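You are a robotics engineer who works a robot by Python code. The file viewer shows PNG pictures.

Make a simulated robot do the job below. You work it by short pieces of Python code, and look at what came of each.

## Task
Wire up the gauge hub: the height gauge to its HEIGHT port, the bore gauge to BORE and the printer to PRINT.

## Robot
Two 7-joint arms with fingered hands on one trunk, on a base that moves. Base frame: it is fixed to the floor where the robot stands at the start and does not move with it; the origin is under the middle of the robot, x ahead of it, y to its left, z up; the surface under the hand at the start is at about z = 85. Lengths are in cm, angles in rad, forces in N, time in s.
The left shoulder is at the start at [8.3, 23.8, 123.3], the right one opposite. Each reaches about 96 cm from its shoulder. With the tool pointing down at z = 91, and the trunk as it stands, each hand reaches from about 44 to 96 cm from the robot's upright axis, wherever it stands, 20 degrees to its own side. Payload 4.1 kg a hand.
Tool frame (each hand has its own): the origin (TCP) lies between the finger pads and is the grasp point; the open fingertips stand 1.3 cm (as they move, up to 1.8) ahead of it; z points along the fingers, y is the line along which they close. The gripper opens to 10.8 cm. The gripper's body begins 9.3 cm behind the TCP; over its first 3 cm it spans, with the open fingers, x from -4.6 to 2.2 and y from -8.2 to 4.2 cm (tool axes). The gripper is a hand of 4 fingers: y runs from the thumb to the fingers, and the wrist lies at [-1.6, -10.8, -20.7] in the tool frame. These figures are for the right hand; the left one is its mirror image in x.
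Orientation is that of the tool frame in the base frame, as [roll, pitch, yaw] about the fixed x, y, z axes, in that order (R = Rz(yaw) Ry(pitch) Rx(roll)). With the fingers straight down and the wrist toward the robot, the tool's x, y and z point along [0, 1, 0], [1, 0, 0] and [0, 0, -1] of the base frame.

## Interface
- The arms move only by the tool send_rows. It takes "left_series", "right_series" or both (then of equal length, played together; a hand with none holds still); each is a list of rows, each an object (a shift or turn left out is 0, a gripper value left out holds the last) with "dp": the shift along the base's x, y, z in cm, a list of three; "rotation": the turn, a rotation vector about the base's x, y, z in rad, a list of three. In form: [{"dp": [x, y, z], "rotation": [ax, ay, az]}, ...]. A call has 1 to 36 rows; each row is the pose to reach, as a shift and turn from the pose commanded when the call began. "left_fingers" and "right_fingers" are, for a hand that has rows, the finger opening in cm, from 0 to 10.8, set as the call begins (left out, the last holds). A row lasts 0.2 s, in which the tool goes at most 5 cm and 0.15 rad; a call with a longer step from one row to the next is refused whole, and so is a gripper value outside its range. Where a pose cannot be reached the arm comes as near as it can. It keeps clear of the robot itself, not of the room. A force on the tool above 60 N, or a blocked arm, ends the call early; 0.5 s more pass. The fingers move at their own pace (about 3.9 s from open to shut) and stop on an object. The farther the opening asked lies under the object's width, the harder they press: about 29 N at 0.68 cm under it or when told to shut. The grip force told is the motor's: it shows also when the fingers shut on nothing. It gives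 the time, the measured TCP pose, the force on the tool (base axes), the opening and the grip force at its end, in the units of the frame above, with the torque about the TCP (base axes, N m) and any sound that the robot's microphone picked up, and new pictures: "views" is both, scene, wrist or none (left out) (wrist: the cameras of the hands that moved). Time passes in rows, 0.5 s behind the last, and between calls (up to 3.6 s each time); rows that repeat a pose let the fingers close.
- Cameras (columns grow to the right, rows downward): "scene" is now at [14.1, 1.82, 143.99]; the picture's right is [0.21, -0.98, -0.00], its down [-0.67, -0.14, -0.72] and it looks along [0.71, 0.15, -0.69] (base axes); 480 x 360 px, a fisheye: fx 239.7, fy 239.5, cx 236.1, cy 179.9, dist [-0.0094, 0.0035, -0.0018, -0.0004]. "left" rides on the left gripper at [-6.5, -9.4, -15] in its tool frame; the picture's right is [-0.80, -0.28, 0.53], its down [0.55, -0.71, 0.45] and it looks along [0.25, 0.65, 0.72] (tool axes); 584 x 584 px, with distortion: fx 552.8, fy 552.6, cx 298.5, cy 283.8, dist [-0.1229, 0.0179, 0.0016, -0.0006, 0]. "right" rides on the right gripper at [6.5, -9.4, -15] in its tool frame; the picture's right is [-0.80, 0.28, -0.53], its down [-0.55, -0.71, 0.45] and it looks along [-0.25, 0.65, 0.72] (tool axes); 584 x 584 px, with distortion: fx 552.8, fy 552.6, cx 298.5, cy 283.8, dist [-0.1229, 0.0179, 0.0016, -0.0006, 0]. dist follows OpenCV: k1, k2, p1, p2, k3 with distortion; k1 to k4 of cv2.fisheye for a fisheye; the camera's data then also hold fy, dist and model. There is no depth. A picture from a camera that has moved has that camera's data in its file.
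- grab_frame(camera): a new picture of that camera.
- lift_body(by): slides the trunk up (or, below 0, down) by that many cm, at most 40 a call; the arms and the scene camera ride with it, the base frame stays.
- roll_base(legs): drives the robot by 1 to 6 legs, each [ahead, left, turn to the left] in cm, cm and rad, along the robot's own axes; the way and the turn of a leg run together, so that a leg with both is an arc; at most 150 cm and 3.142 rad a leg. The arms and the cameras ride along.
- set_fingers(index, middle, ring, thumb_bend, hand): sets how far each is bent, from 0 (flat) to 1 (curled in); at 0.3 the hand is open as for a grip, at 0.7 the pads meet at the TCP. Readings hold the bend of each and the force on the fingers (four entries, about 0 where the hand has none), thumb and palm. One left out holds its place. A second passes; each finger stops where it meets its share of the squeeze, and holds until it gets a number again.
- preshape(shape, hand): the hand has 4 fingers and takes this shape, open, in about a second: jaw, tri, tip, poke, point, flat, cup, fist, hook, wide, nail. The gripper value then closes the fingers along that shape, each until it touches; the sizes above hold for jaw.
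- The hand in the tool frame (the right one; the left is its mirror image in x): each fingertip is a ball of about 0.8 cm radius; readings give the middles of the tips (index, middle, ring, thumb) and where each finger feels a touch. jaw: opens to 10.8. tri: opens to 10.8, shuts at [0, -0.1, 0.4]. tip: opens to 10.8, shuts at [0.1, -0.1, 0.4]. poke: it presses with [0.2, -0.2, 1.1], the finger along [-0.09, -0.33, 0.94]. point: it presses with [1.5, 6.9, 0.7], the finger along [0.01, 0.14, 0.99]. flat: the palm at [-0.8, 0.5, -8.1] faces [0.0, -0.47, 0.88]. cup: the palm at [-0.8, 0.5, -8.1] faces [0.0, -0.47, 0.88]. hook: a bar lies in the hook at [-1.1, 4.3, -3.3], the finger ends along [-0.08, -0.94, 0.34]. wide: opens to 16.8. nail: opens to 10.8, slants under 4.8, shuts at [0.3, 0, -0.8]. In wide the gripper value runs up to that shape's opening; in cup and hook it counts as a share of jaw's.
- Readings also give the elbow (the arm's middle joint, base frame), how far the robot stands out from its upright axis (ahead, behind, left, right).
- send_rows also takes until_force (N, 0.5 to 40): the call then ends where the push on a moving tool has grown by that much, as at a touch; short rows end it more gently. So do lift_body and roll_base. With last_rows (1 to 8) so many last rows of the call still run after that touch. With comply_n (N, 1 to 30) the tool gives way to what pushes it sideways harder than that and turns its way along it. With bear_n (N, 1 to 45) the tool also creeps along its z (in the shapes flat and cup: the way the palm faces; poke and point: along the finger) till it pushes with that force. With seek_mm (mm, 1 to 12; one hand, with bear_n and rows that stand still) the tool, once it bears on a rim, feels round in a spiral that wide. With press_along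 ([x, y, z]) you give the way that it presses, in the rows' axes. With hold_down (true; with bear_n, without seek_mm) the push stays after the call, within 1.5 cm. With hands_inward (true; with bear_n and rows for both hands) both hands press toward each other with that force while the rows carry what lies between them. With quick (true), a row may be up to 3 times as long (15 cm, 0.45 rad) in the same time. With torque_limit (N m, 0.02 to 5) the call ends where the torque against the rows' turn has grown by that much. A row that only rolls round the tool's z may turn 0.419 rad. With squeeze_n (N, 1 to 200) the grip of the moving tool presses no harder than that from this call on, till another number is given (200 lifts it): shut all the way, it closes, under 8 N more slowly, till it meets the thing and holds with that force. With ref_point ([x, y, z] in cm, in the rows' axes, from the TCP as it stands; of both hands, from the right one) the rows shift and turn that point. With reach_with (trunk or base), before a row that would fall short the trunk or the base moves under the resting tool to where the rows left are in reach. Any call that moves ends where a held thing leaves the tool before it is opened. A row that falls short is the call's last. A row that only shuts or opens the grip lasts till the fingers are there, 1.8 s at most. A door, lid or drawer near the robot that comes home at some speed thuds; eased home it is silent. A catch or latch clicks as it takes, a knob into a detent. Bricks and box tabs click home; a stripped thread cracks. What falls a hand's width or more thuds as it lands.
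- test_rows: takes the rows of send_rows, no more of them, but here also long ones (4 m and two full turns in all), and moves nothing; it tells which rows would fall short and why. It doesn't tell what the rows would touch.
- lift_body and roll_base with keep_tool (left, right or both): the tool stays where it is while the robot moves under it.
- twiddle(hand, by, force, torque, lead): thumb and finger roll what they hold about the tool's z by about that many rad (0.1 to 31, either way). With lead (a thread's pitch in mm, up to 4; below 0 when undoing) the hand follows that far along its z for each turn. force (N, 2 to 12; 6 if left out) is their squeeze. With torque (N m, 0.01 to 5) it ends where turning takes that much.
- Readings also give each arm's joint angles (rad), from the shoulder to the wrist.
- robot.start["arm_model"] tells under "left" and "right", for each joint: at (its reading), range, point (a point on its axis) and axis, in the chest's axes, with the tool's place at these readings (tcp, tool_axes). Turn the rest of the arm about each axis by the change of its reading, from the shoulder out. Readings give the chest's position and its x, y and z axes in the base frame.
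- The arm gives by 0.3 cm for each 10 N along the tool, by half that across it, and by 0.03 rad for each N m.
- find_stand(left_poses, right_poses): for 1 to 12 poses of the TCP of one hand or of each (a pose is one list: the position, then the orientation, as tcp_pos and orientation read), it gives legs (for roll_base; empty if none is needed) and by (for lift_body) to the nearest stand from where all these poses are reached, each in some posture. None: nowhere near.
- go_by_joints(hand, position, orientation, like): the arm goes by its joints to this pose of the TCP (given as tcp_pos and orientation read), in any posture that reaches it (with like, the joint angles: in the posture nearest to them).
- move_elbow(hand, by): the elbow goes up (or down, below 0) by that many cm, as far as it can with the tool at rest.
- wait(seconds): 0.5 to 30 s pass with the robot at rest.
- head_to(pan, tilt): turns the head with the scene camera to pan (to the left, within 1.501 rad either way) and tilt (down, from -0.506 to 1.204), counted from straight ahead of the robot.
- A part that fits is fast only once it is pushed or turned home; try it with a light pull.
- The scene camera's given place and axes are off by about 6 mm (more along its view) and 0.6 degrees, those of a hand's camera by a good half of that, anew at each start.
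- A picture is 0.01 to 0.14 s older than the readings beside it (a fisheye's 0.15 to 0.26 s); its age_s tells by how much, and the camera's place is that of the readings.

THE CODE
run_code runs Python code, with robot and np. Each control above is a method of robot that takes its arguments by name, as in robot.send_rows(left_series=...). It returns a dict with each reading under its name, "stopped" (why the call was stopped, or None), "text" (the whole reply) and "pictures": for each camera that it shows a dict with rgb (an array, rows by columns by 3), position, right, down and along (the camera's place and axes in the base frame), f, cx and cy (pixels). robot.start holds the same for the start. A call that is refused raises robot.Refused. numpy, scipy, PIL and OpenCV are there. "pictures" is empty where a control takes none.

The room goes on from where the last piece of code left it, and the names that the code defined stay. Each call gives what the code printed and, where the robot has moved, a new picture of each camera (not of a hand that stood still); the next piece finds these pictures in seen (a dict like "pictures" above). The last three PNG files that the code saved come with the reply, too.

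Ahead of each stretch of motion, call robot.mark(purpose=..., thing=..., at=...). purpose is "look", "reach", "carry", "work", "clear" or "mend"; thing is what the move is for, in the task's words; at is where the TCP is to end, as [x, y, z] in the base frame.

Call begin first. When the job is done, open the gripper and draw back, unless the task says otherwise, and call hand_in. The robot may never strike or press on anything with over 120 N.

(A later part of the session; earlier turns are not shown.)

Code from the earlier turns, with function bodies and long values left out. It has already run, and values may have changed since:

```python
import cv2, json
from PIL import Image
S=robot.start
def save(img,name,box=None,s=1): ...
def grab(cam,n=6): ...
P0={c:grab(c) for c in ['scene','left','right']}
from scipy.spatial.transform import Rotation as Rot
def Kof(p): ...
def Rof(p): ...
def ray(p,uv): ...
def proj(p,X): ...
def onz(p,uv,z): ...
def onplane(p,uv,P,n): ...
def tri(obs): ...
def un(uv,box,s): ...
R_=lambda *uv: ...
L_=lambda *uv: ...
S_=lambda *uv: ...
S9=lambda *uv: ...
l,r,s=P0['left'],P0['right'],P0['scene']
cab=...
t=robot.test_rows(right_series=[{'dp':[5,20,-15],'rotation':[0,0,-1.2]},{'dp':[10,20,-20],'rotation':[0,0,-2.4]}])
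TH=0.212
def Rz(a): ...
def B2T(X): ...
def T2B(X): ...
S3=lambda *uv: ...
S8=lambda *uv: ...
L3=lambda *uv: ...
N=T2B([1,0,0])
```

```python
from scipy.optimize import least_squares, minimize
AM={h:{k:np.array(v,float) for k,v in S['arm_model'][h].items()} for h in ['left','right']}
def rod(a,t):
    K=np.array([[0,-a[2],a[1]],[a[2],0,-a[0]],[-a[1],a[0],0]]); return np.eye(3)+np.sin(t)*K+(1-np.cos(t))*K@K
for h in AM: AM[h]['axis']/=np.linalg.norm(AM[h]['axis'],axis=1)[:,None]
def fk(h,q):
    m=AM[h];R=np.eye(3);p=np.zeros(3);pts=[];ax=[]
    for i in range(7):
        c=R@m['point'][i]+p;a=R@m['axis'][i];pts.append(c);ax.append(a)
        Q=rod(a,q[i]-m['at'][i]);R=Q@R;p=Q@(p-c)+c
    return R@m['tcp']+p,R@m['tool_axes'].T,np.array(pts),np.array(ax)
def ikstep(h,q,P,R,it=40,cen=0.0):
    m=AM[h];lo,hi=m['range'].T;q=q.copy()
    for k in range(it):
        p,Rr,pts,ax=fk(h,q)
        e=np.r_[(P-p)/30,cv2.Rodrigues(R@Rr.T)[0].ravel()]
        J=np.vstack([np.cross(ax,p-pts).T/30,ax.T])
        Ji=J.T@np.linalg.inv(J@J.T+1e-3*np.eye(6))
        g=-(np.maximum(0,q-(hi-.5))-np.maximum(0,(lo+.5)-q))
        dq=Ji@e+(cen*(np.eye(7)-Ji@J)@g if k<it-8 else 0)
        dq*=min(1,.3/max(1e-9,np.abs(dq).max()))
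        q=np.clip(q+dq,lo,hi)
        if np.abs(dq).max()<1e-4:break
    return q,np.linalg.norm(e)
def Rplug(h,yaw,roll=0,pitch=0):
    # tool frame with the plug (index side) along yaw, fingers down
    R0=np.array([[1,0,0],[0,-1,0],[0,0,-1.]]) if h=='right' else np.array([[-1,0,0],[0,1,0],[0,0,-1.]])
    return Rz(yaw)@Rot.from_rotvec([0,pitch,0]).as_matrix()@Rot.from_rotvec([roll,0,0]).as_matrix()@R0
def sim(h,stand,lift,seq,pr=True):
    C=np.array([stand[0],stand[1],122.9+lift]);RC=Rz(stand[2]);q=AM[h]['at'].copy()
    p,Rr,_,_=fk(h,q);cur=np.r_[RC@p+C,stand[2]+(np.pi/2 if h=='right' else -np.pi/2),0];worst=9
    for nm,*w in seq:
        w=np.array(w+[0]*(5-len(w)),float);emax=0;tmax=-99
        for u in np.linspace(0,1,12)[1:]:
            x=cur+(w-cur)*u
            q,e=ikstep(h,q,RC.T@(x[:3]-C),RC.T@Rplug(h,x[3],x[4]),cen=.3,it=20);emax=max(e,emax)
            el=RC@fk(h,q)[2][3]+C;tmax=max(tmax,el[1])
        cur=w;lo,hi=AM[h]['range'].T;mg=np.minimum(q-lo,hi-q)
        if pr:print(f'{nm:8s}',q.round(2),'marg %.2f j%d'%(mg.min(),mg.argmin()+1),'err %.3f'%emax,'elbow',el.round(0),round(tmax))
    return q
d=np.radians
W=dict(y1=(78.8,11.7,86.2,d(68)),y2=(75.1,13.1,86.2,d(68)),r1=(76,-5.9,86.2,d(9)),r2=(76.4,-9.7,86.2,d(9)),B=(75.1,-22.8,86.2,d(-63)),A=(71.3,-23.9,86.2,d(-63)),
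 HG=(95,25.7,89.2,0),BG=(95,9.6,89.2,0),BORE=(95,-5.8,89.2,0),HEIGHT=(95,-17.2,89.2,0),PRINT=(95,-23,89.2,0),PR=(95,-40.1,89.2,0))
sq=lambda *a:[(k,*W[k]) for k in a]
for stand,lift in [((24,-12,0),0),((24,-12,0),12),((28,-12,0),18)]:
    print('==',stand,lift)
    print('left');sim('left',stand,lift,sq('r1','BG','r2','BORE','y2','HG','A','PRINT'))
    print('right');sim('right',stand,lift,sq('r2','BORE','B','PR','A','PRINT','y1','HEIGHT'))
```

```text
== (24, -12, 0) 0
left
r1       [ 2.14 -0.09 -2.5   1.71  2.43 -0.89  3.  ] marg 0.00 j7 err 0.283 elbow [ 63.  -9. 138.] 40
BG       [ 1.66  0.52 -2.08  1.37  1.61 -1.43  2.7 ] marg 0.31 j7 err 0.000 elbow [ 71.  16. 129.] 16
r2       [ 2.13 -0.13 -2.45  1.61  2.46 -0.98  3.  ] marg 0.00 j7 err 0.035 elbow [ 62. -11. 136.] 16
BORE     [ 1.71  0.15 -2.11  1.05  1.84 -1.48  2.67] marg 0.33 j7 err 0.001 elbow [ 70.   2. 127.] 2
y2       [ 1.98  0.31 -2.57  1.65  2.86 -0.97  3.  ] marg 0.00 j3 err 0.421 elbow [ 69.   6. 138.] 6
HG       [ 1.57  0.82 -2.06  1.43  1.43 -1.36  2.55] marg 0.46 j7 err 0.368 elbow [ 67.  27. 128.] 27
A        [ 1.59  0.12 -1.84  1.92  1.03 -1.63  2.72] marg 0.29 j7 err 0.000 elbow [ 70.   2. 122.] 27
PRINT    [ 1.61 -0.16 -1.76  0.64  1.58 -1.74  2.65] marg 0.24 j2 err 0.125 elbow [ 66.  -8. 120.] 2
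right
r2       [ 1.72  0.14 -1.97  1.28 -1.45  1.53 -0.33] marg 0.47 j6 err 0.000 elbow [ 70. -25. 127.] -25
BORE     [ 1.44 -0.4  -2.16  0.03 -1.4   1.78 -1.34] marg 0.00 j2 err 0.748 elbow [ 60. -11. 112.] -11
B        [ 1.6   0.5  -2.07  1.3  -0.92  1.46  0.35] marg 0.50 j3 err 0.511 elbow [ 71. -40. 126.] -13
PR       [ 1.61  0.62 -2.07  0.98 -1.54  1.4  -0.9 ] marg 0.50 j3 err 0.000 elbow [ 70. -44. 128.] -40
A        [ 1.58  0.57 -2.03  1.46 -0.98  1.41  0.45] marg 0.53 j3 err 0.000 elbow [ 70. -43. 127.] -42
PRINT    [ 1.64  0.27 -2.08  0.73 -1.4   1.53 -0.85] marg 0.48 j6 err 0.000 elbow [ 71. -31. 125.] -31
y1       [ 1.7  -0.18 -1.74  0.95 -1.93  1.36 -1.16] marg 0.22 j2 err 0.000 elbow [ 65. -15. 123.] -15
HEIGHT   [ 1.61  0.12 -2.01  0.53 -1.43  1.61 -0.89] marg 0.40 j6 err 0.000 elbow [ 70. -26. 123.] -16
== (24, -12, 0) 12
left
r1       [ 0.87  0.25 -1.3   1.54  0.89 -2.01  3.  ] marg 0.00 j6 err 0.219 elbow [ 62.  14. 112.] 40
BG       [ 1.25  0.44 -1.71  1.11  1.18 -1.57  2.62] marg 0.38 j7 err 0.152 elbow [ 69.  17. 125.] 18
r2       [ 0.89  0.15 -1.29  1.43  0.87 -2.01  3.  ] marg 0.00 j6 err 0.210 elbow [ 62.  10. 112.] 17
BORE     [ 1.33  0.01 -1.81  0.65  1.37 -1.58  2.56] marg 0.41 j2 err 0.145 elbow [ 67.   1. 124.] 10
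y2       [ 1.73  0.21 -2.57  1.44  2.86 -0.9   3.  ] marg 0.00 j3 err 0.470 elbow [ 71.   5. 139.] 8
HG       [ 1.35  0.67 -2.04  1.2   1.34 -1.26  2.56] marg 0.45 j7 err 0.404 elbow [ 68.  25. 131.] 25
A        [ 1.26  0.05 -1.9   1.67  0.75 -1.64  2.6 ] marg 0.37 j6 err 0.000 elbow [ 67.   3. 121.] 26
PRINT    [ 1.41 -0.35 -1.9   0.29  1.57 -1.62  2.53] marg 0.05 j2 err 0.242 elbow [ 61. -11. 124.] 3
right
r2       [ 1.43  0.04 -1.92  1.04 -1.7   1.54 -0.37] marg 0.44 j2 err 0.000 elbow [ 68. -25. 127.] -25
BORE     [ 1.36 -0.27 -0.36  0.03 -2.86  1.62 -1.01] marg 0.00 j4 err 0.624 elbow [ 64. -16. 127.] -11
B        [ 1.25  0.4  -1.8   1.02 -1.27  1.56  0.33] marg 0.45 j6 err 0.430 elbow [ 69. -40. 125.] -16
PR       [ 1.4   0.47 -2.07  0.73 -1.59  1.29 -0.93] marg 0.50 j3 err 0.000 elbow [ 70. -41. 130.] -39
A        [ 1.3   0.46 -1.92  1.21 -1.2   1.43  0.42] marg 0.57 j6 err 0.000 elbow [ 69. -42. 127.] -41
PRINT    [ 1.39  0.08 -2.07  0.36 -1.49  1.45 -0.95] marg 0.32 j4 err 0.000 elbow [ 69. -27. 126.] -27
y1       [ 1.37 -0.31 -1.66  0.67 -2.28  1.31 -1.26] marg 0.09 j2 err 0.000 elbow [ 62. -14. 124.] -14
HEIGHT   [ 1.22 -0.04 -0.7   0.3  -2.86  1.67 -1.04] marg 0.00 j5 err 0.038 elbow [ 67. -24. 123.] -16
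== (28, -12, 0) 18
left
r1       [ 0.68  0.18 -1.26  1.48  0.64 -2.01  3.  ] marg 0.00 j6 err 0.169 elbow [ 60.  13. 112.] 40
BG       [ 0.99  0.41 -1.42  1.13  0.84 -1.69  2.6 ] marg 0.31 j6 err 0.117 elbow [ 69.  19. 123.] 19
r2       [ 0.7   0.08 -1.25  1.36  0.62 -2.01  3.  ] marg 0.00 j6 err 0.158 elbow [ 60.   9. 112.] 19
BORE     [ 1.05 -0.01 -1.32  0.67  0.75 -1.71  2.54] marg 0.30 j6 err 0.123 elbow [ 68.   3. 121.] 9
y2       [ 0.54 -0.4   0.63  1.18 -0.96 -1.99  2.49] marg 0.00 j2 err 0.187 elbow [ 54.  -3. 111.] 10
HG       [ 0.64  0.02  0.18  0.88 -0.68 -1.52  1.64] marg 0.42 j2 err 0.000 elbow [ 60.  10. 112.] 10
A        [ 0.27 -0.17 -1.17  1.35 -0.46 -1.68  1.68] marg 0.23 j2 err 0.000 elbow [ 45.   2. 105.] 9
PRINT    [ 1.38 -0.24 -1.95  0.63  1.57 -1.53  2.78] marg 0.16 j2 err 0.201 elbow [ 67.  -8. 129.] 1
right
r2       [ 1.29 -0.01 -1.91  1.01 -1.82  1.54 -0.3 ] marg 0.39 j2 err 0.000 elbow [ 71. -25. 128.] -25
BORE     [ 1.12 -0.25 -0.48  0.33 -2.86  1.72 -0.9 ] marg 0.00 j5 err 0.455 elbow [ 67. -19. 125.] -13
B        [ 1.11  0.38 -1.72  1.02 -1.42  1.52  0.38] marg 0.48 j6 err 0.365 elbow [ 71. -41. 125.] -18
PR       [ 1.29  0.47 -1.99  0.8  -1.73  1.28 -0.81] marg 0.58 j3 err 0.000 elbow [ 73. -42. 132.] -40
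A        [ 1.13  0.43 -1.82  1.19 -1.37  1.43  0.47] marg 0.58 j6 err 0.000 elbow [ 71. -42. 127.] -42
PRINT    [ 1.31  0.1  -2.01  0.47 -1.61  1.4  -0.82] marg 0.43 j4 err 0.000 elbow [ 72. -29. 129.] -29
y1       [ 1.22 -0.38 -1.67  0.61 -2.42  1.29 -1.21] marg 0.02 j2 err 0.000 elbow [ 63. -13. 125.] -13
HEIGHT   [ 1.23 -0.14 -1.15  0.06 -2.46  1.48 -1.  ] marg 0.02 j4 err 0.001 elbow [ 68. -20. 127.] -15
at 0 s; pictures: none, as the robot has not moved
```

```python
def sim2(h,stand,lift,seq,q0):
    C=np.array([stand[0],stand[1],122.9+lift]);RC=Rz(stand[2]);q=np.array(q0,float);cur=None;out={}
    for nm,*w in seq:
        w=np.array(w+[0]*(5-len(w)),float);emax=0;tmax=-99
        if cur is None:
            cur=w;q,e=ikstep(h,q,RC.T@(w[:3]-C),RC.T@Rplug(h,w[3],w[4]),cen=.3,it=60)
        for u in np.linspace(0,1,8)[1:]:
            x=cur+(w-cur)*u
            q,e=ikstep(h,q,RC.T@(x[:3]-C),RC.T@Rplug(h,x[3],x[4]),cen=.3,it=20);emax=max(e,emax)
            el=RC@fk(h,q)[2][3]+C;tmax=max(tmax,el[1])
        cur=w;lo,hi=AM[h]['range'].T;mg=np.minimum(q-lo,hi-q);out[nm]=q
        print(f'{nm:8s}',q.round(2),'marg %.2f j%d'%(mg.min(),mg.argmin()+1),'err %.3f'%emax,'elbow',el.round(0),round(tmax))
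    return out
W['HEIGHTr']=(95,-17.2,89.2,0,d(-20));W['up']=(84,8,115,d(20));W['pre']=(72,13,100,d(68))
for stand,lift in [((26,-16,0),0),((26,-16,0),8),((26,-19,d(-6)),0)]:
    print('==',stand,lift)
    print('left');o=sim2('left',stand,lift,sq('pre','y2','HG','y1','up','HEIGHT','HEIGHTr','r1','BG','r2','BORE'),[1.2,1,-1.2,1.6,-1.5,1.6,0])
    print('right');sim2('right',stand,lift,sq('B','PR','A','PRINT'),[1.2,1,-1.2,1.6,-1.5,1.6,0])
def jpath(q0,q1,pr=True):
    a=fk('left',q0)[0];b=fk('left',q1)[0];mx=0
    for u in np.linspace(0,1,11):
        p,R,pts,_=fk('left',q0+(q1-q0)*u);k=np.clip((p-a)@(b-a)/((b-a)@(b-a)),0,1);dv=np.linalg.norm(p-a-k*(b-a));mx=max(mx,dv)
        if pr:print(p.round(0),'dev',round(dv,1),'elbow',pts[3].round(0),'wrist',pts[5].round(0))
    return mx
jpath(AM['left']['at'],o['pre'])
```

```text
== (26, -16, 0) 0
left
pre      [ 1.79  1.08 -2.1   1.73 -1.01  1.57  0.31] marg 0.44 j6 err 0.000 elbow [ 63.  30. 138.] 30
y2       [ 1.51  0.91 -2.07  1.48 -1.11  1.45  0.25] marg 0.50 j3 err 0.000 elbow [ 67.  27. 128.] 29
HG       [ 1.56  0.87 -2.06  1.08 -1.65  1.31 -1.01] marg 0.50 j3 err 0.000 elbow [ 68.  25. 129.] 26
y1       [ 1.51  0.83 -2.06  1.33 -1.06  1.5   0.19] marg 0.51 j3 err 0.000 elbow [ 69.  25. 127.] 25
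up       [ 2.16  0.84 -2.2   1.45 -1.13  1.73 -0.55] marg 0.27 j6 err 0.000 elbow [ 64.  18. 148.] 24
HEIGHT   [ 1.63 -0.04 -2.1   0.39 -1.3   1.64 -0.89] marg 0.35 j4 err 0.000 elbow [ 70.  -7. 121.] 15
HEIGHTr  [ 1.65  0.25 -1.97  0.78 -1.22  1.35 -0.79] marg 0.59 j3 err 0.000 elbow [ 73.   2. 126.] 2
r1       [ 1.71  0.4  -2.08  1.53 -1.37  1.44 -0.09] marg 0.49 j3 err 0.000 elbow [ 73.   7. 130.] 7
BG       [ 1.63  0.61 -2.07  1.07 -1.54  1.42 -0.81] marg 0.50 j3 err 0.000 elbow [ 72.  16. 129.] 16
r2       [ 1.68  0.33 -2.01  1.44 -1.37  1.51 -0.09] marg 0.49 j6 err 0.000 elbow [ 73.   5. 128.] 15
BORE     [ 1.67  0.29 -2.07  0.84 -1.39  1.52 -0.77] marg 0.49 j6 err 0.000 elbow [ 73.   4. 126.] 5
right
B        [ 1.54  0.46 -1.93  1.3  -1.    1.51  0.47] marg 0.50 j6 err 0.000 elbow [ 73. -43. 124.] -43
PR       [ 1.64  0.58 -2.07  1.06 -1.53  1.43 -0.8 ] marg 0.50 j3 err 0.000 elbow [ 72. -47. 129.] -42
A        [ 1.59  0.49 -2.02  1.47 -0.96  1.39  0.53] marg 0.55 j3 err 0.000 elbow [ 73. -44. 126.] -44
PRINT    [ 1.67  0.21 -2.09  0.75 -1.35  1.54 -0.79] marg 0.46 j6 err 0.000 elbow [ 72. -33. 126.] -33
== (26, -16, 0) 8
left
pre      [ 1.59  1.03 -2.01  1.67 -1.12  1.51  0.35] marg 0.50 j6 err 0.000 elbow [ 65.  30. 139.] 30
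y2       [ 1.36  0.82 -2.04  1.34 -1.16  1.39  0.22] marg 0.53 j3 err 0.000 elbow [ 68.  26. 129.] 29
HG       [ 1.43  0.77 -2.07  0.95 -1.66  1.22 -0.99] marg 0.50 j3 err 0.000 elbow [ 69.  24. 131.] 25
y1       [ 1.32  0.75 -1.94  1.18 -1.19  1.49  0.17] marg 0.52 j6 err 0.000 elbow [ 69.  24. 127.] 24
up       [ 2.01  0.81 -2.15  1.49 -1.21  1.65 -0.45] marg 0.36 j6 err 0.000 elbow [ 66.  19. 151.] 24
HEIGHT   [ 1.38 -0.27 -2.11  0.03 -1.42  1.62 -1.12] marg 0.00 j4 err 0.287 elbow [ 65. -12. 119.] 16
HEIGHTr  [ 1.5   0.16 -1.95  0.62 -1.3   1.3  -0.83] marg 0.56 j2 err 0.027 elbow [ 72.   0. 127.] 0
r1       [ 1.55  0.33 -2.08  1.39 -1.48  1.42 -0.09] marg 0.49 j3 err 0.000 elbow [ 73.   6. 130.] 6
BG       [ 1.49  0.52 -2.06  0.94 -1.59  1.35 -0.81] marg 0.50 j3 err 0.000 elbow [ 72.  14. 131.] 14
r2       [ 1.52  0.26 -2.    1.3  -1.49  1.5  -0.1 ] marg 0.51 j6 err 0.000 elbow [ 73.   4. 129.] 13
BORE     [ 1.5   0.2  -2.01  0.67 -1.52  1.49 -0.79] marg 0.51 j6 err 0.000 elbow [ 72.   2. 127.] 4
right
B        [ 1.37  0.38 -1.88  1.14 -1.14  1.51  0.44] marg 0.50 j6 err 0.000 elbow [ 72. -42. 125.] -42
PR       [ 1.5   0.49 -2.07  0.92 -1.57  1.36 -0.8 ] marg 0.50 j3 err 0.000 elbow [ 73. -45. 130.] -41
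A        [ 1.4   0.43 -1.94  1.32 -1.12  1.41  0.52] marg 0.60 j6 err 0.000 elbow [ 72. -44. 126.] -43
PRINT    [ 1.51  0.11 -2.07  0.56 -1.44  1.5  -0.82] marg 0.49 j3 err 0.000 elbow [ 72. -31. 126.] -31
== (26, -19, np.float64(-0.10471975511965978)) 0
left
pre      [ 1.75  1.31 -2.11  1.8  -1.08  1.6   0.3 ] marg 0.41 j6 err 0.000 elbow [ 63.  29. 137.] 29
y2       [ 1.46  1.12 -2.07  1.56 -1.16  1.43  0.23] marg 0.50 j3 err 0.000 elbow [ 68.  26. 128.] 29
HG       [ 1.52  1.08 -2.06  1.17 -1.69  1.28 -1.01] marg 0.50 j3 err 0.000 elbow [ 69.  25. 130.] 26
y1       [ 1.45  1.04 -2.03  1.43 -1.13  1.48  0.18] marg 0.52 j6 err 0.000 elbow [ 69.  24. 127.] 24
up       [ 2.15  1.06 -2.21  1.56 -1.22  1.77 -0.53] marg 0.24 j6 err 0.000 elbow [ 64.  19. 147.] 24
HEIGHT   [ 1.66  0.25 -2.09  0.77 -1.32  1.57 -0.71] marg 0.44 j6 err 0.000 elbow [ 74.  -6. 126.] 16
HEIGHTr  [ 1.63  0.49 -1.97  1.02 -1.28  1.3  -0.7 ] marg 0.60 j3 err 0.000 elbow [ 75.   3. 128.] 3
r1       [ 1.66  0.61 -2.08  1.68 -1.45  1.44 -0.02] marg 0.49 j3 err 0.000 elbow [ 75.   7. 130.] 7
BG       [ 1.6   0.83 -2.07  1.21 -1.6   1.4  -0.77] marg 0.50 j3 err 0.000 elbow [ 73.  16. 130.] 16
r2       [ 1.63  0.54 -2.    1.6  -1.44  1.51 -0.02] marg 0.49 j6 err 0.000 elbow [ 75.   5. 128.] 15
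BORE     [ 1.64  0.53 -2.04  1.05 -1.48  1.51 -0.68] marg 0.50 j6 err 0.000 elbow [ 75.   4. 128.] 5
right
B        [ 1.63  0.23 -2.03  1.13 -0.86  1.51  0.38] marg 0.50 j6 err 0.000 elbow [ 71. -41. 124.] -41
PR       [ 1.66  0.36 -2.07  0.88 -1.47  1.45 -0.87] marg 0.49 j3 err 0.000 elbow [ 70. -46. 127.] -41
A        [ 1.65  0.28 -2.04  1.32 -0.88  1.42  0.47] marg 0.53 j3 err 0.000 elbow [ 71. -43. 126.] -43
PRINT    [ 1.64 -0.07 -2.09  0.38 -1.34  1.61 -0.96] marg 0.33 j2 err 0.000 elbow [ 68. -31. 121.] -31
[ 59.  30. -15.] dev 0.0 elbow [ 32.  44. -22.] wrist [48. 32.  6.]
[67. 25. -8.] dev 11.1 elbow [ 35.  44. -18.] wrist [49. 27.  7.]
[71. 18. -1.] dev 21.2 elbow [ 36.  45. -14.] wrist [50. 23.  8.]
[72. 11.  4.] dev 29.5 elbow [ 38.  46. -10.] wrist [50. 20.  8.]
[69.  4.  6.] dev 35.2 elbow [38. 46. -6.] wrist [50. 18.  7.]
[65. -2.  4.] dev 37.4 elbow [39. 47. -2.] wrist [51. 17.  5.]
[60. -4. -3.] dev 35.9 elbow [38. 48.  2.] wrist [51. 17.  4.]
[ 55.  -0. -11.] dev 30.6 elbow [37. 49.  6.] wrist [52. 19.  2.]
[ 51.   9. -19.] dev 22.9 elbow [36. 50.  9.] wrist [52. 22.  0.]
[ 47.  22. -23.] dev 12.6 elbow [34. 51. 12.] wrist [53. 27. -1.]
[ 42.  37. -23.] dev 0.0 elbow [31. 52. 14.] wrist [52. 32. -2.]
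at 0 s; pictures: none, as the robot has not moved
```

```python
LOG=[]
def show(r,hs=('left','right')):
    global last
    last=r;LOG.append(r)
    skip=('text','pictures','arm_model','chest axes','trunk travel left (down, up)','head pan, tilt','stands out')
    for k,v in r.items():
        if k in skip: continue
        if k.startswith('left_') and 'left' not in hs: continue
        if k.startswith('right_') and 'right' not in hs: continue
        print(k,':',v)
SH={}
def shots(name,cams=('scene','left','right'),n=5):
    SH[name]={c:grab(c,n) for c in cams};SH[name]['r']=last;return SH[name]
SH['start']=dict(P0,r=S)
goal=T2B([10,-17,0]);turn=TH-d(2)
dv=(goal-np.array([-0.31,0.09,0]))@Rz(turn/2*0.7)
robot.mark(purpose='reach',thing='height gauge cable plug',at=list(T2B([71.7,10.8,107.6])))
show(robot.roll_base(legs=[[float(dv[0]),float(dv[1]),float(turn)]]))
shots('s1');print(B2T([*last['robot x, y, heading'][:2],0]))
```

```text
stopped : None
time_s : 2.2
left_tcp_pos : [68.41, 25.96, 107.65]
left_orientation : [-3.14, 0.0, 1.745]
left_contact_force : [-0.2, 0.3, 0.0]
left_moment : [-0.01, 0.0, 0.02]
left_grip_width : 10.79
left_grasp_force : 0.0
left_shape : jaw
left_bend : [0.3, 0.3, 0.3, 0.3]
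left_finger forces : [0.1, 0.1, 0.1, 0.0, 0.0, 0.0]
left_fingertips : [[-0.88, 6.13, 0.4], [1.04, 6.04, 0.39], [2.77, 6.2, 0.03], [0.72, -6.1, 0.16]]
left_joint angles : [0.644, 0.639, -0.119, 2.217, 0.639, -2.018, 0.646]
left_elbow : [38.59, 34.23, 101.3]
right_tcp_pos : [80.38, -25.12, 114.59]
right_orientation : [-3.14, 0.0, 1.746]
right_contact_force : [-1.1, 0.6, -0.4]
right_moment : [0.01, 0.01, -0.02]
right_grip_width : 10.79
right_grasp_force : 0.0
right_shape : jaw
right_bend : [0.3, 0.3, 0.3, 0.3]
right_finger forces : [0.0, 0.0, 0.0, 0.0, 0.0, 0.0]
right_fingertips : [[0.9, 6.14, 0.44], [-0.98, 6.25, 0.37], [-2.76, 6.2, -0.02], [-0.69, -6.12, 0.28]]
right_joint angles : [1.171, 1.082, -0.614, 1.817, -2.026, 1.618, -2.318]
right_elbow : [58.74, -58.15, 123.19]
robot x, y, heading : [14.26, -13.93, 0.173]
chest position : [14.71, -14.09, 122.88]
[ 11.01  -16.619   0.   ]
at 2 s; pictures: scene, right, left
```

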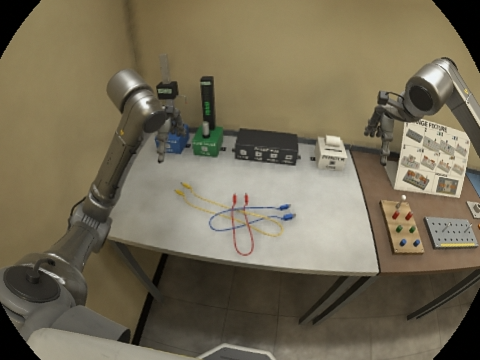

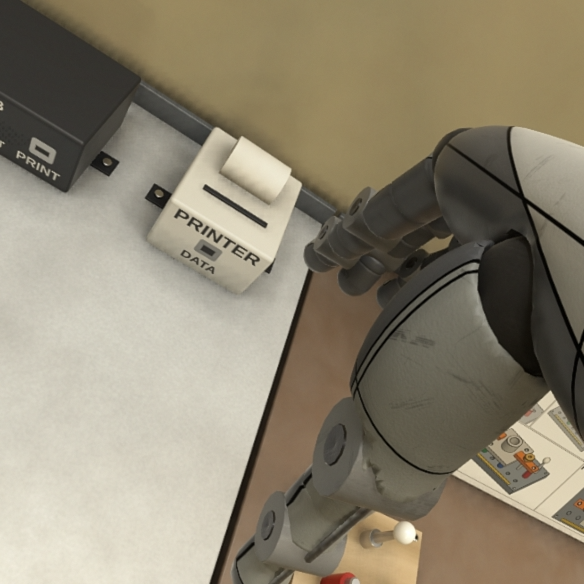

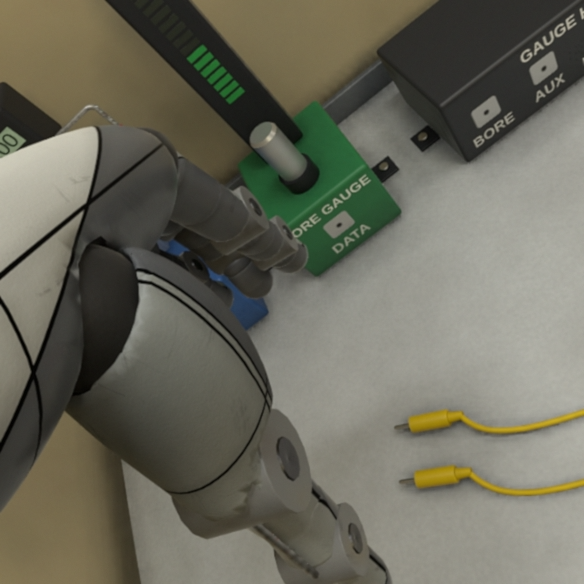

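```python
CAM={'left':(np.array([-6.5,-9.4,-15]),None),'right':(np.array([6.5,-9.4,-15]),None)}
for h in CAM:
    Rs=[Rot.from_euler('xyz',SH[k]['r'][h+'_orientation']).as_matrix().T@Rof(SH[k][h]) for k in SH]
    CAM[h]=(CAM[h][0],Rot.from_matrix(Rs).mean().as_matrix());print(CAM[h][1].T)
    for k in SH: print(Rot.from_euler('xyz',SH[k]['r'][h+'_orientation']).as_matrix().T@(SH[k][h]['position']-SH[k]['r'][h+'_tcp_pos']))
C1=B2T(last['chest position']);RC1=Rz(0.173-TH);C2=C1+[16,0,0]
q0=np.array(last['left_joint angles'])
qpre,e=ikstep('left',o['pre'],RC1.T@(np.array([75,13,97])-C2),RC1.T@Rplug('left',d(68)),cen=.3);print(qpre,e)
def camuv(p,R,C,X):
    c=(RC1@R@CAM['left'][1]).T@(np.array(X)-(RC1@(p+R@CAM['left'][0])+C));return c[:2]/max(c[2],1),c[2]
def ev(x,pr=False):
    qv=x[:7];q2=x[7:];cost=0
    for a,b,C in [(q0,qv,C1),(qv,q2,C1),(q2,qpre,C2)]:
        F=[fk('left',a+(b-a)*u) for u in np.linspace(0,1,7)]
        A,B=F[0][0],F[-1][0];cost+=2*np.linalg.norm(b-a)
        for i,(p,R,pts,_) in enumerate(F):
            k=np.clip((p-A)@(B-A)/((B-A)@(B-A)+1e-9),0,1);dv=np.linalg.norm(p-A-k*(B-A));el=RC1@pts[3]+C;P=RC1@p+C
            if i: cost+=np.linalg.norm(p-F[i-1][0])+10*np.linalg.norm(cv2.Rodrigues(R@F[i-1][1].T)[0])
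            cost+=max(0,dv-15)**2+max(0,el[1]-31)**2+max(0,99-el[2])**2+max(0,97-P[2])**2+max(0,P[0]-90)**2+max(0,8-p[1])**2+max(0,38-pts[5][0])**2
            if pr:print(P.round(0),round(dv),'el',el.round(0),'z',(RC1@R[:,2]).round(2))
    p,R,_,_=fk('left',q2);uv,z=camuv(p,R,C1,[97.1,25.7,88.8]);cost+=400*max(0,np.linalg.norm(uv-[.27,-.1])-.18)**2+max(0,(RC1@p+C2)[0]-87)**2
    cost+=100*max(0,.8-q2[5])**2
    if pr:print(uv,z,qv,q2,cost)
    return cost
lo,hi=AM['left']['range'].T
best=None
for x0 in [np.r_[.8,.8,-.8,1.9,-.5,0,0,1.3,.9,-1.6,1.5,-1.8,1.1,-1],np.r_[1.,.8,-1.8,1.5,0.5,0,0,1.3,.9,-1.8,1.3,-1.8,.9,-1]]:
    res=minimize(ev,x0,method='SLSQP',bounds=list(zip(np.r_[lo,lo]+.25,np.r_[hi,hi]-.25)),options=dict(maxiter=80));print(res.fun)
    if best is None or res.fun<best.fun:best=res
ev(best.x,True)
```

```text
[[-0.798 -0.283  0.531]
 [ 0.548 -0.706  0.448]
 [ 0.248  0.649  0.719]]
[ -6.453  -9.286 -15.273]
[ -6.606  -9.218 -15.155]
[[-0.797  0.286 -0.532]
 [-0.551 -0.705  0.447]
 [-0.247  0.649  0.719]]
[  6.579  -9.201 -14.971]
[  6.584  -9.278 -15.065]
[ 1.708  1.112 -2.089  1.683 -1.051  1.553  0.289] 1.5000516538497007e-05
154.97972475979523
154.9797249737405
[ 72.  11. 108.] 0 el [ 45.  25. 101.] z [ 0.01  0.   -1.  ]
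[ 79.   3. 113.] 3 el [ 49.  26. 107.] z [ 0.26  0.02 -0.97]
[ 83.  -5. 115.] 5 el [ 51.  27. 113.] z [ 0.46  0.01 -0.89]
[ 86. -10. 116.] 7 el [ 52.  28. 118.] z [ 0.59 -0.04 -0.81]
[ 87. -12. 115.] 9 el [ 52.  29. 124.] z [ 0.65 -0.1  -0.75]
[ 87. -10. 113.] 6 el [ 51.  30. 129.] z [ 0.64 -0.14 -0.75]
[ 86.  -4. 111.] 0 el [ 49.  31. 134.] z [ 0.58 -0.15 -0.8 ]
[ 86.  -4. 111.] 0 el [ 49.  31. 134.] z [ 0.58 -0.15 -0.8 ]
[ 82.  -6. 113.] 5 el [ 48.  31. 137.] z [ 0.68 -0.18 -0.71]
[ 77.  -7. 113.] 8 el [ 46.  31. 140.] z [ 0.75 -0.24 -0.62]
[ 74.  -5. 112.] 9 el [ 45.  31. 142.] z [ 0.77 -0.28 -0.57]
[ 72.  -1. 111.] 8 el [ 43.  31. 144.] z [ 0.78 -0.31 -0.55]
[ 71.   4. 111.] 5 el [ 41.  31. 146.] z [ 0.79 -0.3  -0.54]
[ 72.  10. 113.] 0 el [ 39.  31. 148.] z [ 0.81 -0.25 -0.53]
[ 88.  10. 113.] 0 el [ 55.  31. 148.] z [ 0.81 -0.25 -0.53]
[ 87.  12. 110.] 2 el [ 58.  31. 147.] z [ 0.74 -0.17 -0.65]
[ 85.  13. 106.] 3 el [ 60.  30. 145.] z [ 0.64 -0.1  -0.77]
[ 83.  13. 103.] 3 el [ 62.  30. 143.] z [ 0.5  -0.04 -0.86]
[ 80.  14. 101.] 2 el [ 63.  29. 141.] z [ 0.35 -0.01 -0.94]
[78. 13. 99.] 1 el [ 65.  29. 138.] z [ 0.18  0.01 -0.98]
[75. 13. 97.] 0 el [ 66.  29. 135.] z [ 0. -0. -1.]
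[ 0.508 -0.102] 47.349694397706365 [ 1.629  1.183 -1.872  1.745  0.191  0.055  0.957] [ 2.282  1.318 -2.316  2.011 -1.565  0.924  0.485] 154.97972475979523
at 2 s; pictures: none, as the robot has not moved
```

```python
def ev2(qv,q2,pr=False):
    cost=0
    for a,b in [(q0,qv),(qv,q2)]:
        F=[fk('left',a+(b-a)*u) for u in np.linspace(0,1,7)]
        A,B=F[0][0],F[-1][0];cost+=3*np.linalg.norm(b-a)
        for i,(p,R,pts,_) in enumerate(F):
            k=np.clip((p-A)@(B-A)/((B-A)@(B-A)+1e-9),0,1);dv=np.linalg.norm(p-A-k*(B-A));el=RC1@pts[3]+C1;P=RC1@p+C1
            if i: cost+=np.linalg.norm(p-F[i-1][0])+10*np.linalg.norm(cv2.Rodrigues(R@F[i-1][1].T)[0])
            cost+=max(0,dv-15)**2+max(0,el[1]-30)**2+max(0,99-el[2])**2+max(0,99-P[2])**2+max(0,P[0]-88)**2+max(0,10-p[1])**2
            if pr:print(P.round(0),round(dv),'el',el.round(0),'z',(RC1@R[:,2]).round(2))
    if pr:print(qv,q2,cost)
    return cost
for n0 in [61,72]:
    q2,e=ikstep('left',qpre,RC1.T@(np.array([n0,9,102])-C1),RC1.T@Rplug('left',d(45)),cen=.3);print(q2,e)
    res=minimize(ev2,best.x[:7],args=(q2,),method='SLSQP',bounds=list(zip(lo+.25,hi-.25)));ev2(res.x,q2,True)
    if n0==61: FL=(res.x,q2)
```

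```text
[ 1.885  0.993 -2.129  1.716 -1.106  1.614  0.053] 3.293587221680954e-05
[ 72.  11. 108.] 0 el [ 45.  25. 101.] z [ 0.01  0.   -1.  ]
[ 79.   3. 111.] 6 el [ 48.  26. 106.] z [ 0.23  0.02 -0.97]
[ 84.  -3. 112.] 10 el [ 50.  27. 110.] z [ 0.41  0.   -0.91]
[ 87.  -8. 111.] 12 el [ 52.  27. 115.] z [ 0.53 -0.03 -0.85]
[ 88. -10. 109.] 11 el [ 52.  28. 120.] z [ 0.58 -0.08 -0.81]
[ 88.  -8. 105.] 7 el [ 52.  29. 124.] z [ 0.56 -0.1  -0.82]
[ 86.  -3. 101.] 0 el [ 51.  30. 128.] z [ 0.48 -0.08 -0.88]
[ 86.  -3. 101.] 0 el [ 51.  30. 128.] z [ 0.48 -0.08 -0.88]
[ 81.  -8. 102.] 6 el [ 51.  29. 130.] z [ 0.53 -0.19 -0.83]
[ 75.  -9. 101.] 11 el [ 52.  28. 132.] z [ 0.51 -0.3  -0.81]
[ 70.  -8. 100.] 12 el [ 52.  27. 134.] z [ 0.42 -0.37 -0.83]
[65. -4. 99.] 11 el [ 52.  26. 136.] z [ 0.27 -0.35 -0.89]
[ 62.   2. 100.] 6 el [ 52.  25. 138.] z [ 0.12 -0.23 -0.97]
[ 61.   9. 102.] 0 el [ 52.  24. 140.] z [ 0. -0. -1.]
[ 1.457  1.099 -1.844  1.653  0.083 -0.016  1.119] [ 1.885  0.993 -2.129  1.716 -1.106  1.614  0.053] 138.07471367472556
[ 1.838  0.821 -2.163  1.266 -1.064  1.698 -0.226] 6.812654396180053e-05
[ 72.  11. 108.] 0 el [ 45.  25. 101.] z [ 0.01  0.   -1.  ]
[ 79.   3. 111.] 5 el [ 48.  26. 106.] z [ 0.22  0.01 -0.98]
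[ 83.  -4. 112.] 8 el [ 51.  27. 111.] z [ 0.39  0.   -0.92]
[ 86.  -8. 112.] 10 el [ 52.  27. 116.] z [ 0.5  -0.03 -0.86]
[ 88. -10. 110.] 9 el [ 52.  28. 121.] z [ 0.56 -0.07 -0.83]
[ 88.  -8. 107.] 6 el [ 52.  29. 125.] z [ 0.55 -0.1  -0.83]
[ 87.  -3. 104.] 0 el [ 50.  30. 130.] z [ 0.47 -0.09 -0.88]
[ 87.  -3. 104.] 0 el [ 50.  30. 130.] z [ 0.47 -0.09 -0.88]
[ 85.  -7. 104.] 5 el [ 52.  29. 131.] z [ 0.57 -0.16 -0.8 ]
[ 81.  -9. 102.] 8 el [ 53.  27. 132.] z [ 0.59 -0.27 -0.76]
[ 78.  -8. 100.] 10 el [ 54.  25. 133.] z [ 0.52 -0.36 -0.77]
[75. -4. 99.] 9 el [ 54.  23. 135.] z [ 0.37 -0.37 -0.85]
[73.  2. 99.] 6 el [ 55.  21. 136.] z [ 0.18 -0.24 -0.95]
[ 72.   9. 102.] 0 el [ 55.  18. 138.] z [ 0. -0. -1.]
[ 1.496  1.112 -1.835  1.691  0.175 -0.089  1.136] [ 1.838  0.821 -2.163  1.266 -1.064  1.698 -0.226] 129.7737985721207
at 2 s; pictures: none, as the robot has not moved
```

```python
q2,e=ikstep('left',qpre,RC1.T@(np.array([76,10,101])-C1),RC1.T@Rplug('left',d(45)),cen=.3)
bd=list(zip(lo+.25,hi-.25));bd[5]=(.3,.5)
res=minimize(ev2,best.x[:7],args=(q2,),method='SLSQP',bounds=bd);ev2(res.x,q2,True);qv=res.x
def goq(h,q):
    p,R,_,_=fk(h,q);A=np.array(last['chest axes']).T
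    return robot.go_by_joints(hand=h,position=(A@p+last['chest position']).tolist(),orientation=Rot.from_matrix(A@R).as_euler('xyz').tolist(),like=[float(x) for x in q])
robot.mark(purpose='reach',thing='height gauge cable plug',at=list(T2B([76,10,101])))
show(robot.preshape(shape='tri',hand='left'),['left'])
show(goq('left',qv),['left']);shots('via',('left','scene'))
```

```text
[ 72.  11. 108.] 0 el [ 45.  25. 101.] z [ 0.01  0.   -1.  ]
[ 79.   2. 111.] 7 el [ 49.  26. 106.] z [ 0.24  0.01 -0.97]
[ 84.  -6. 112.] 12 el [ 51.  27. 112.] z [ 0.42 -0.01 -0.91]
[ 87. -10. 111.] 14 el [ 52.  27. 117.] z [ 0.53 -0.06 -0.85]
[ 88. -11. 108.] 14 el [ 52.  28. 123.] z [ 0.57 -0.11 -0.82]
[ 88.  -6. 105.] 9 el [ 51.  29. 128.] z [ 0.53 -0.14 -0.83]
[ 86.   2. 103.] 0 el [ 49.  31. 133.] z [ 0.44 -0.13 -0.89]
[ 86.   2. 103.] 0 el [ 49.  31. 133.] z [ 0.44 -0.13 -0.89]
[ 84.  -1. 103.] 4 el [ 51.  29. 133.] z [ 0.52 -0.19 -0.83]
[ 82.  -3. 101.] 7 el [ 52.  27. 133.] z [ 0.53 -0.28 -0.8 ]
[ 79.  -2. 100.] 8 el [ 54.  24. 134.] z [ 0.45 -0.34 -0.82]
[78.  1. 98.] 7 el [ 55.  22. 134.] z [ 0.32 -0.33 -0.89]
[76.  5. 99.] 5 el [ 56.  19. 135.] z [ 0.16 -0.21 -0.96]
[ 76.  10. 101.] 0 el [ 56.  17. 135.] z [ 0. -0. -1.]
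[ 1.605  1.151 -2.042  1.57   0.26   0.3    0.912] [ 1.783  0.755 -2.167  1.063 -1.072  1.73  -0.347] 129.45709622475943
stopped : None
time_s : 3.1
left_tcp_pos : [68.43, 25.97, 107.63]
left_orientation : [-3.14, 0.0, 1.745]
left_contact_force : [-0.4, -0.1, -0.6]
left_moment : [0.02, 0.04, 0.0]
left_grip_width : 10.53
left_grasp_force : 0.1
left_shape : tri
left_bend : [0.3, 0.3, 0.92, 0.31]
left_finger forces : [0.0, 0.1, 0.1, 0.1, 0.0, 0.0]
left_fingertips : [[-1.0, 6.08, 0.45], [1.04, 6.04, 0.39], [2.77, -0.65, -5.45], [0.72, -6.1, 0.16]]
left_joint angles : [0.644, 0.639, -0.119, 2.215, 0.639, -2.018, 0.646]
left_elbow : [38.59, 34.23, 101.3]
robot x, y, heading : [14.25, -13.93, 0.173]
chest position : [14.73, -14.1, 122.88]
stopped : None
time_s : 7.0
left_tcp_pos : [83.78, 20.19, 102.91]
left_orientation : [2.887, -0.397, 0.519]
left_contact_force : [0.4, -0.2, -0.6]
left_moment : [0.02, 0.01, 0.02]
left_grip_width : 10.53
left_grasp_force : 0.0
left_shape : tri
left_bend : [0.3, 0.3, 0.95, 0.31]
left_finger forces : [0.0, 0.0, 0.0, 0.1, 0.1, 0.1]
left_fingertips : [[-1.0, 6.08, 0.45], [1.03, 6.18, 0.35], [2.74, -0.79, -5.99], [0.72, -6.1, 0.16]]
left_joint angles : [1.607, 1.168, -2.033, 1.593, 0.229, 0.284, 0.937]
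left_elbow : [41.23, 40.93, 132.83]
robot x, y, heading : [14.25, -13.93, 0.173]
chest position : [14.86, -14.12, 122.81]
at 7 s; pictures: scene, left
```

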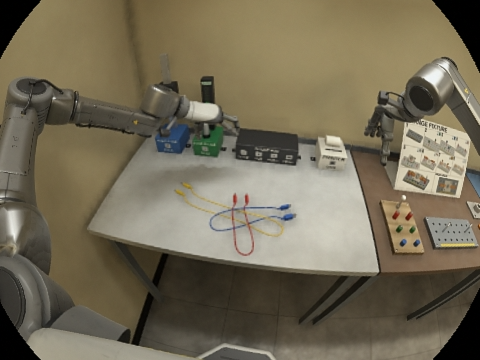

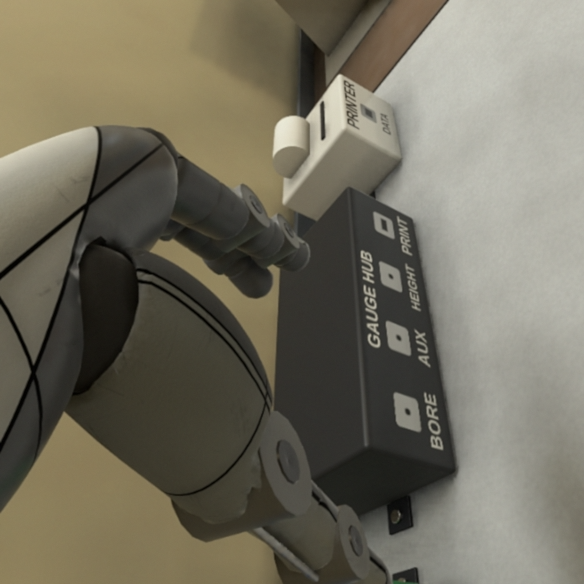

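```python
show(goq('left',q2),['left']);shots('pre0',('left','scene'))
show(robot.roll_base(legs=[[16,0,0]],keep_tool='left'));shots('pre1');print(B2T([*last['robot x, y, heading'][:2],0]),B2T(last['left_elbow']))
```

```text
stopped : None
time_s : 9.2
left_tcp_pos : [72.23, 25.74, 100.69]
left_orientation : [-3.139, -0.008, -2.142]
left_contact_force : [0.5, 1.0, -0.9]
left_moment : [0.0, 0.01, -0.02]
left_grip_width : 10.53
left_grasp_force : 0.0
left_shape : tri
left_bend : [0.3, 0.3, 0.95, 0.31]
left_finger forces : [0.1, 0.1, 0.0, 0.0, 0.0, 0.0]
left_fingertips : [[-1.0, 6.08, 0.45], [1.03, 6.18, 0.35], [2.74, -0.79, -5.99], [0.72, -6.1, 0.16]]
left_joint angles : [1.778, 0.778, -2.129, 1.093, -1.096, 1.738, -0.325]
left_elbow : [51.26, 28.79, 135.0]
robot x, y, heading : [14.25, -13.93, 0.173]
chest position : [14.9, -14.16, 122.79]
stopped : None
time_s : 13.1
left_tcp_pos : [72.45, 25.65, 100.62]
left_orientation : [3.141, -0.005, -2.143]
left_contact_force : [0.5, -0.9, 0.2]
left_moment : [-0.01, 0.03, 0.02]
left_grip_width : 10.53
left_grasp_force : 0.1
left_shape : tri
left_bend : [0.3, 0.3, 0.95, 0.31]
left_finger forces : [0.1, 0.0, 0.0, 0.0, 0.0, 0.0]
left_fingertips : [[-1.0, 6.08, 0.45], [1.03, 6.18, 0.35], [2.74, -0.79, -5.99], [0.72, -6.1, 0.16]]
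left_joint angles : [1.873, 1.04, -2.136, 1.772, -1.143, 1.59, 0.068]
left_elbow : [60.09, 38.24, 139.68]
right_tcp_pos : [96.28, -22.45, 114.54]
right_orientation : [-3.139, 0.0, 1.744]
right_contact_force : [0.5, -0.6, -0.1]
right_moment : [-0.04, 0.01, -0.01]
right_grip_width : 10.79
right_grasp_force : 0.0
right_shape : jaw
right_bend : [0.3, 0.3, 0.3, 0.3]
right_finger forces : [0.0, 0.0, 0.1, 0.1, 0.1, 0.0]
right_fingertips : [[0.9, 6.14, 0.44], [-0.98, 6.25, 0.37], [-2.76, 6.2, -0.02], [-0.69, -6.12, 0.28]]
right_joint angles : [1.178, 1.089, -0.628, 1.817, -2.021, 1.609, -2.313]
right_elbow : [74.72, -54.98, 124.2]
robot x, y, heading : [30.24, -11.39, 0.174]
chest position : [30.84, -11.24, 123.05]
[ 27.166 -17.498   0.   ] [ 66.791  24.74  139.68 ]
at 13 s; pictures: scene, right, left
```

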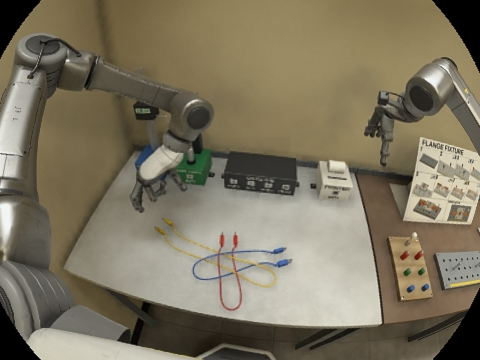

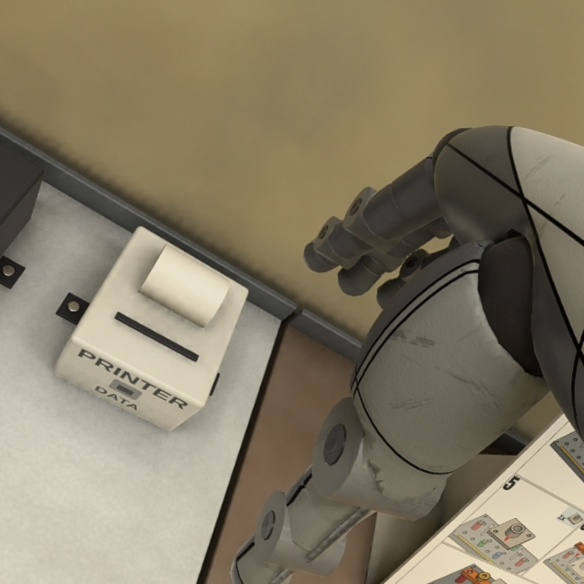

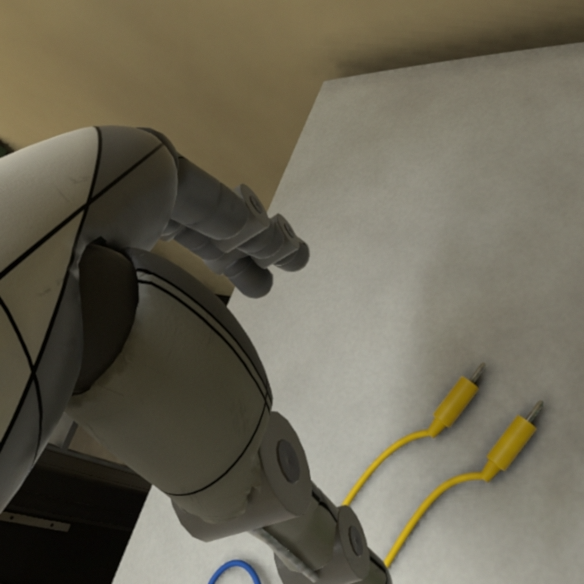

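```python
def blob(p,uv,rad=5,dark=True):
    g=p['rgb'].mean(2).astype(np.float32);s=8
    x0,y0=int(round(uv[0]))-rad,int(round(uv[1]))-rad
    gp=cv2.copyMakeBorder(g,40,40,40,40,cv2.BORDER_REPLICATE)
    c=cv2.resize(gp[y0+40:y0+2*rad+41,x0+40:x0+2*rad+41],None,fx=s,fy=s,interpolation=cv2.INTER_CUBIC)
    if not dark:c=-c
    m=c.shape[0]//2;k=int(2.5*s);cc=c[m-k:m+k,m-k:m+k];iy,ix=np.unravel_index(cc.argmin(),cc.shape);iy+=m-k;ix+=m-k
    th=(c[iy,ix]+np.percentile(c,85))/2
    n,lab=cv2.connectedComponents((c<th).astype(np.uint8));yy,xx=np.nonzero(lab==lab[iy,ix])
    return np.array(un((xx.mean(),yy.mean()),(x0,y0),s))
def tiles(items,name,rad=16,s=8,cols=5):
    T=[]
    for p,uv,lab in items:
        x0,y0=int(round(uv[0]))-rad,int(round(uv[1]))-rad
        g=cv2.copyMakeBorder(np.clip(p['rgb'],0,255).astype(np.uint8),200,200,200,200,cv2.BORDER_CONSTANT)
        c=cv2.resize(g[y0+200:y0+200+2*rad,x0+200:x0+200+2*rad],None,fx=s,fy=s,interpolation=cv2.INTER_CUBIC)
        cv2.drawMarker(c,(int(round((uv[0]-x0+.5)*s-.5)),int(round((uv[1]-y0+.5)*s-.5))),(255,0,0),cv2.MARKER_CROSS,10,1)
        cv2.putText(c,lab,(3,14),0,.5,(255,0,255),1);T.append(c)
    while len(T)%cols:T.append(T[0]*0)
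    Image.fromarray(np.vstack([np.hstack(T[i:i+cols]) for i in range(0,len(T),cols)])).save(name)
OB={}
def add(sh,cam,nm,uv,rad=None,dark=True):
    OB[(sh,cam,nm)]=blob(SH[sh][cam],uv,rad,dark) if rad else np.array(uv,float)
for a in [('start','left','BG',L_(188,520),5),('start','left','BORE',L_(532,180),5),('start','left','AUX',L_(659,57),5),
 ('start','right','AUX',R_(12,100),4),('start','right','HEIGHT',R_(231,205),5),('start','right','PRINT',R_(443,309),9),('start','right','PR',R_(1019,598),7),
 ('s1','left','BG',(339,225),5),('s1','left','BORE',(486,112),5),('s1','left','AUX',(543,68),5),('s1','right','PRINT',(42,150),9),('s1','right','PR',(208,251),8),
 ('via','left','BORE',(408,412),7),('via','left','AUX',(400,338),6),('via','left','HEIGHT',(391,276),6),('via','left','PRINT',(384,225),10),('via','left','PR',(368,113),6),('pre1','right','PR',(125,390),9)]:add(*a)
tiles([(SH[k[0]][k[1]],v,' '.join(k)) for k,v in OB.items()],'a.png')
tiles([(SH['start']['left'],(420,340),'a'),(SH['s1']['left'],(430,450),'b'),(SH['pre0']['left'],(490,415),'c'),(SH['pre1']['left'],(490,415),'d')],'b.png',rad=65,s=5,cols=2)
save(SH['pre1']['scene']['rgb'],'c.png',(140,205,310,320),8)
```

```text
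at 13 s; pictures: a.png, b.png, c.png
```

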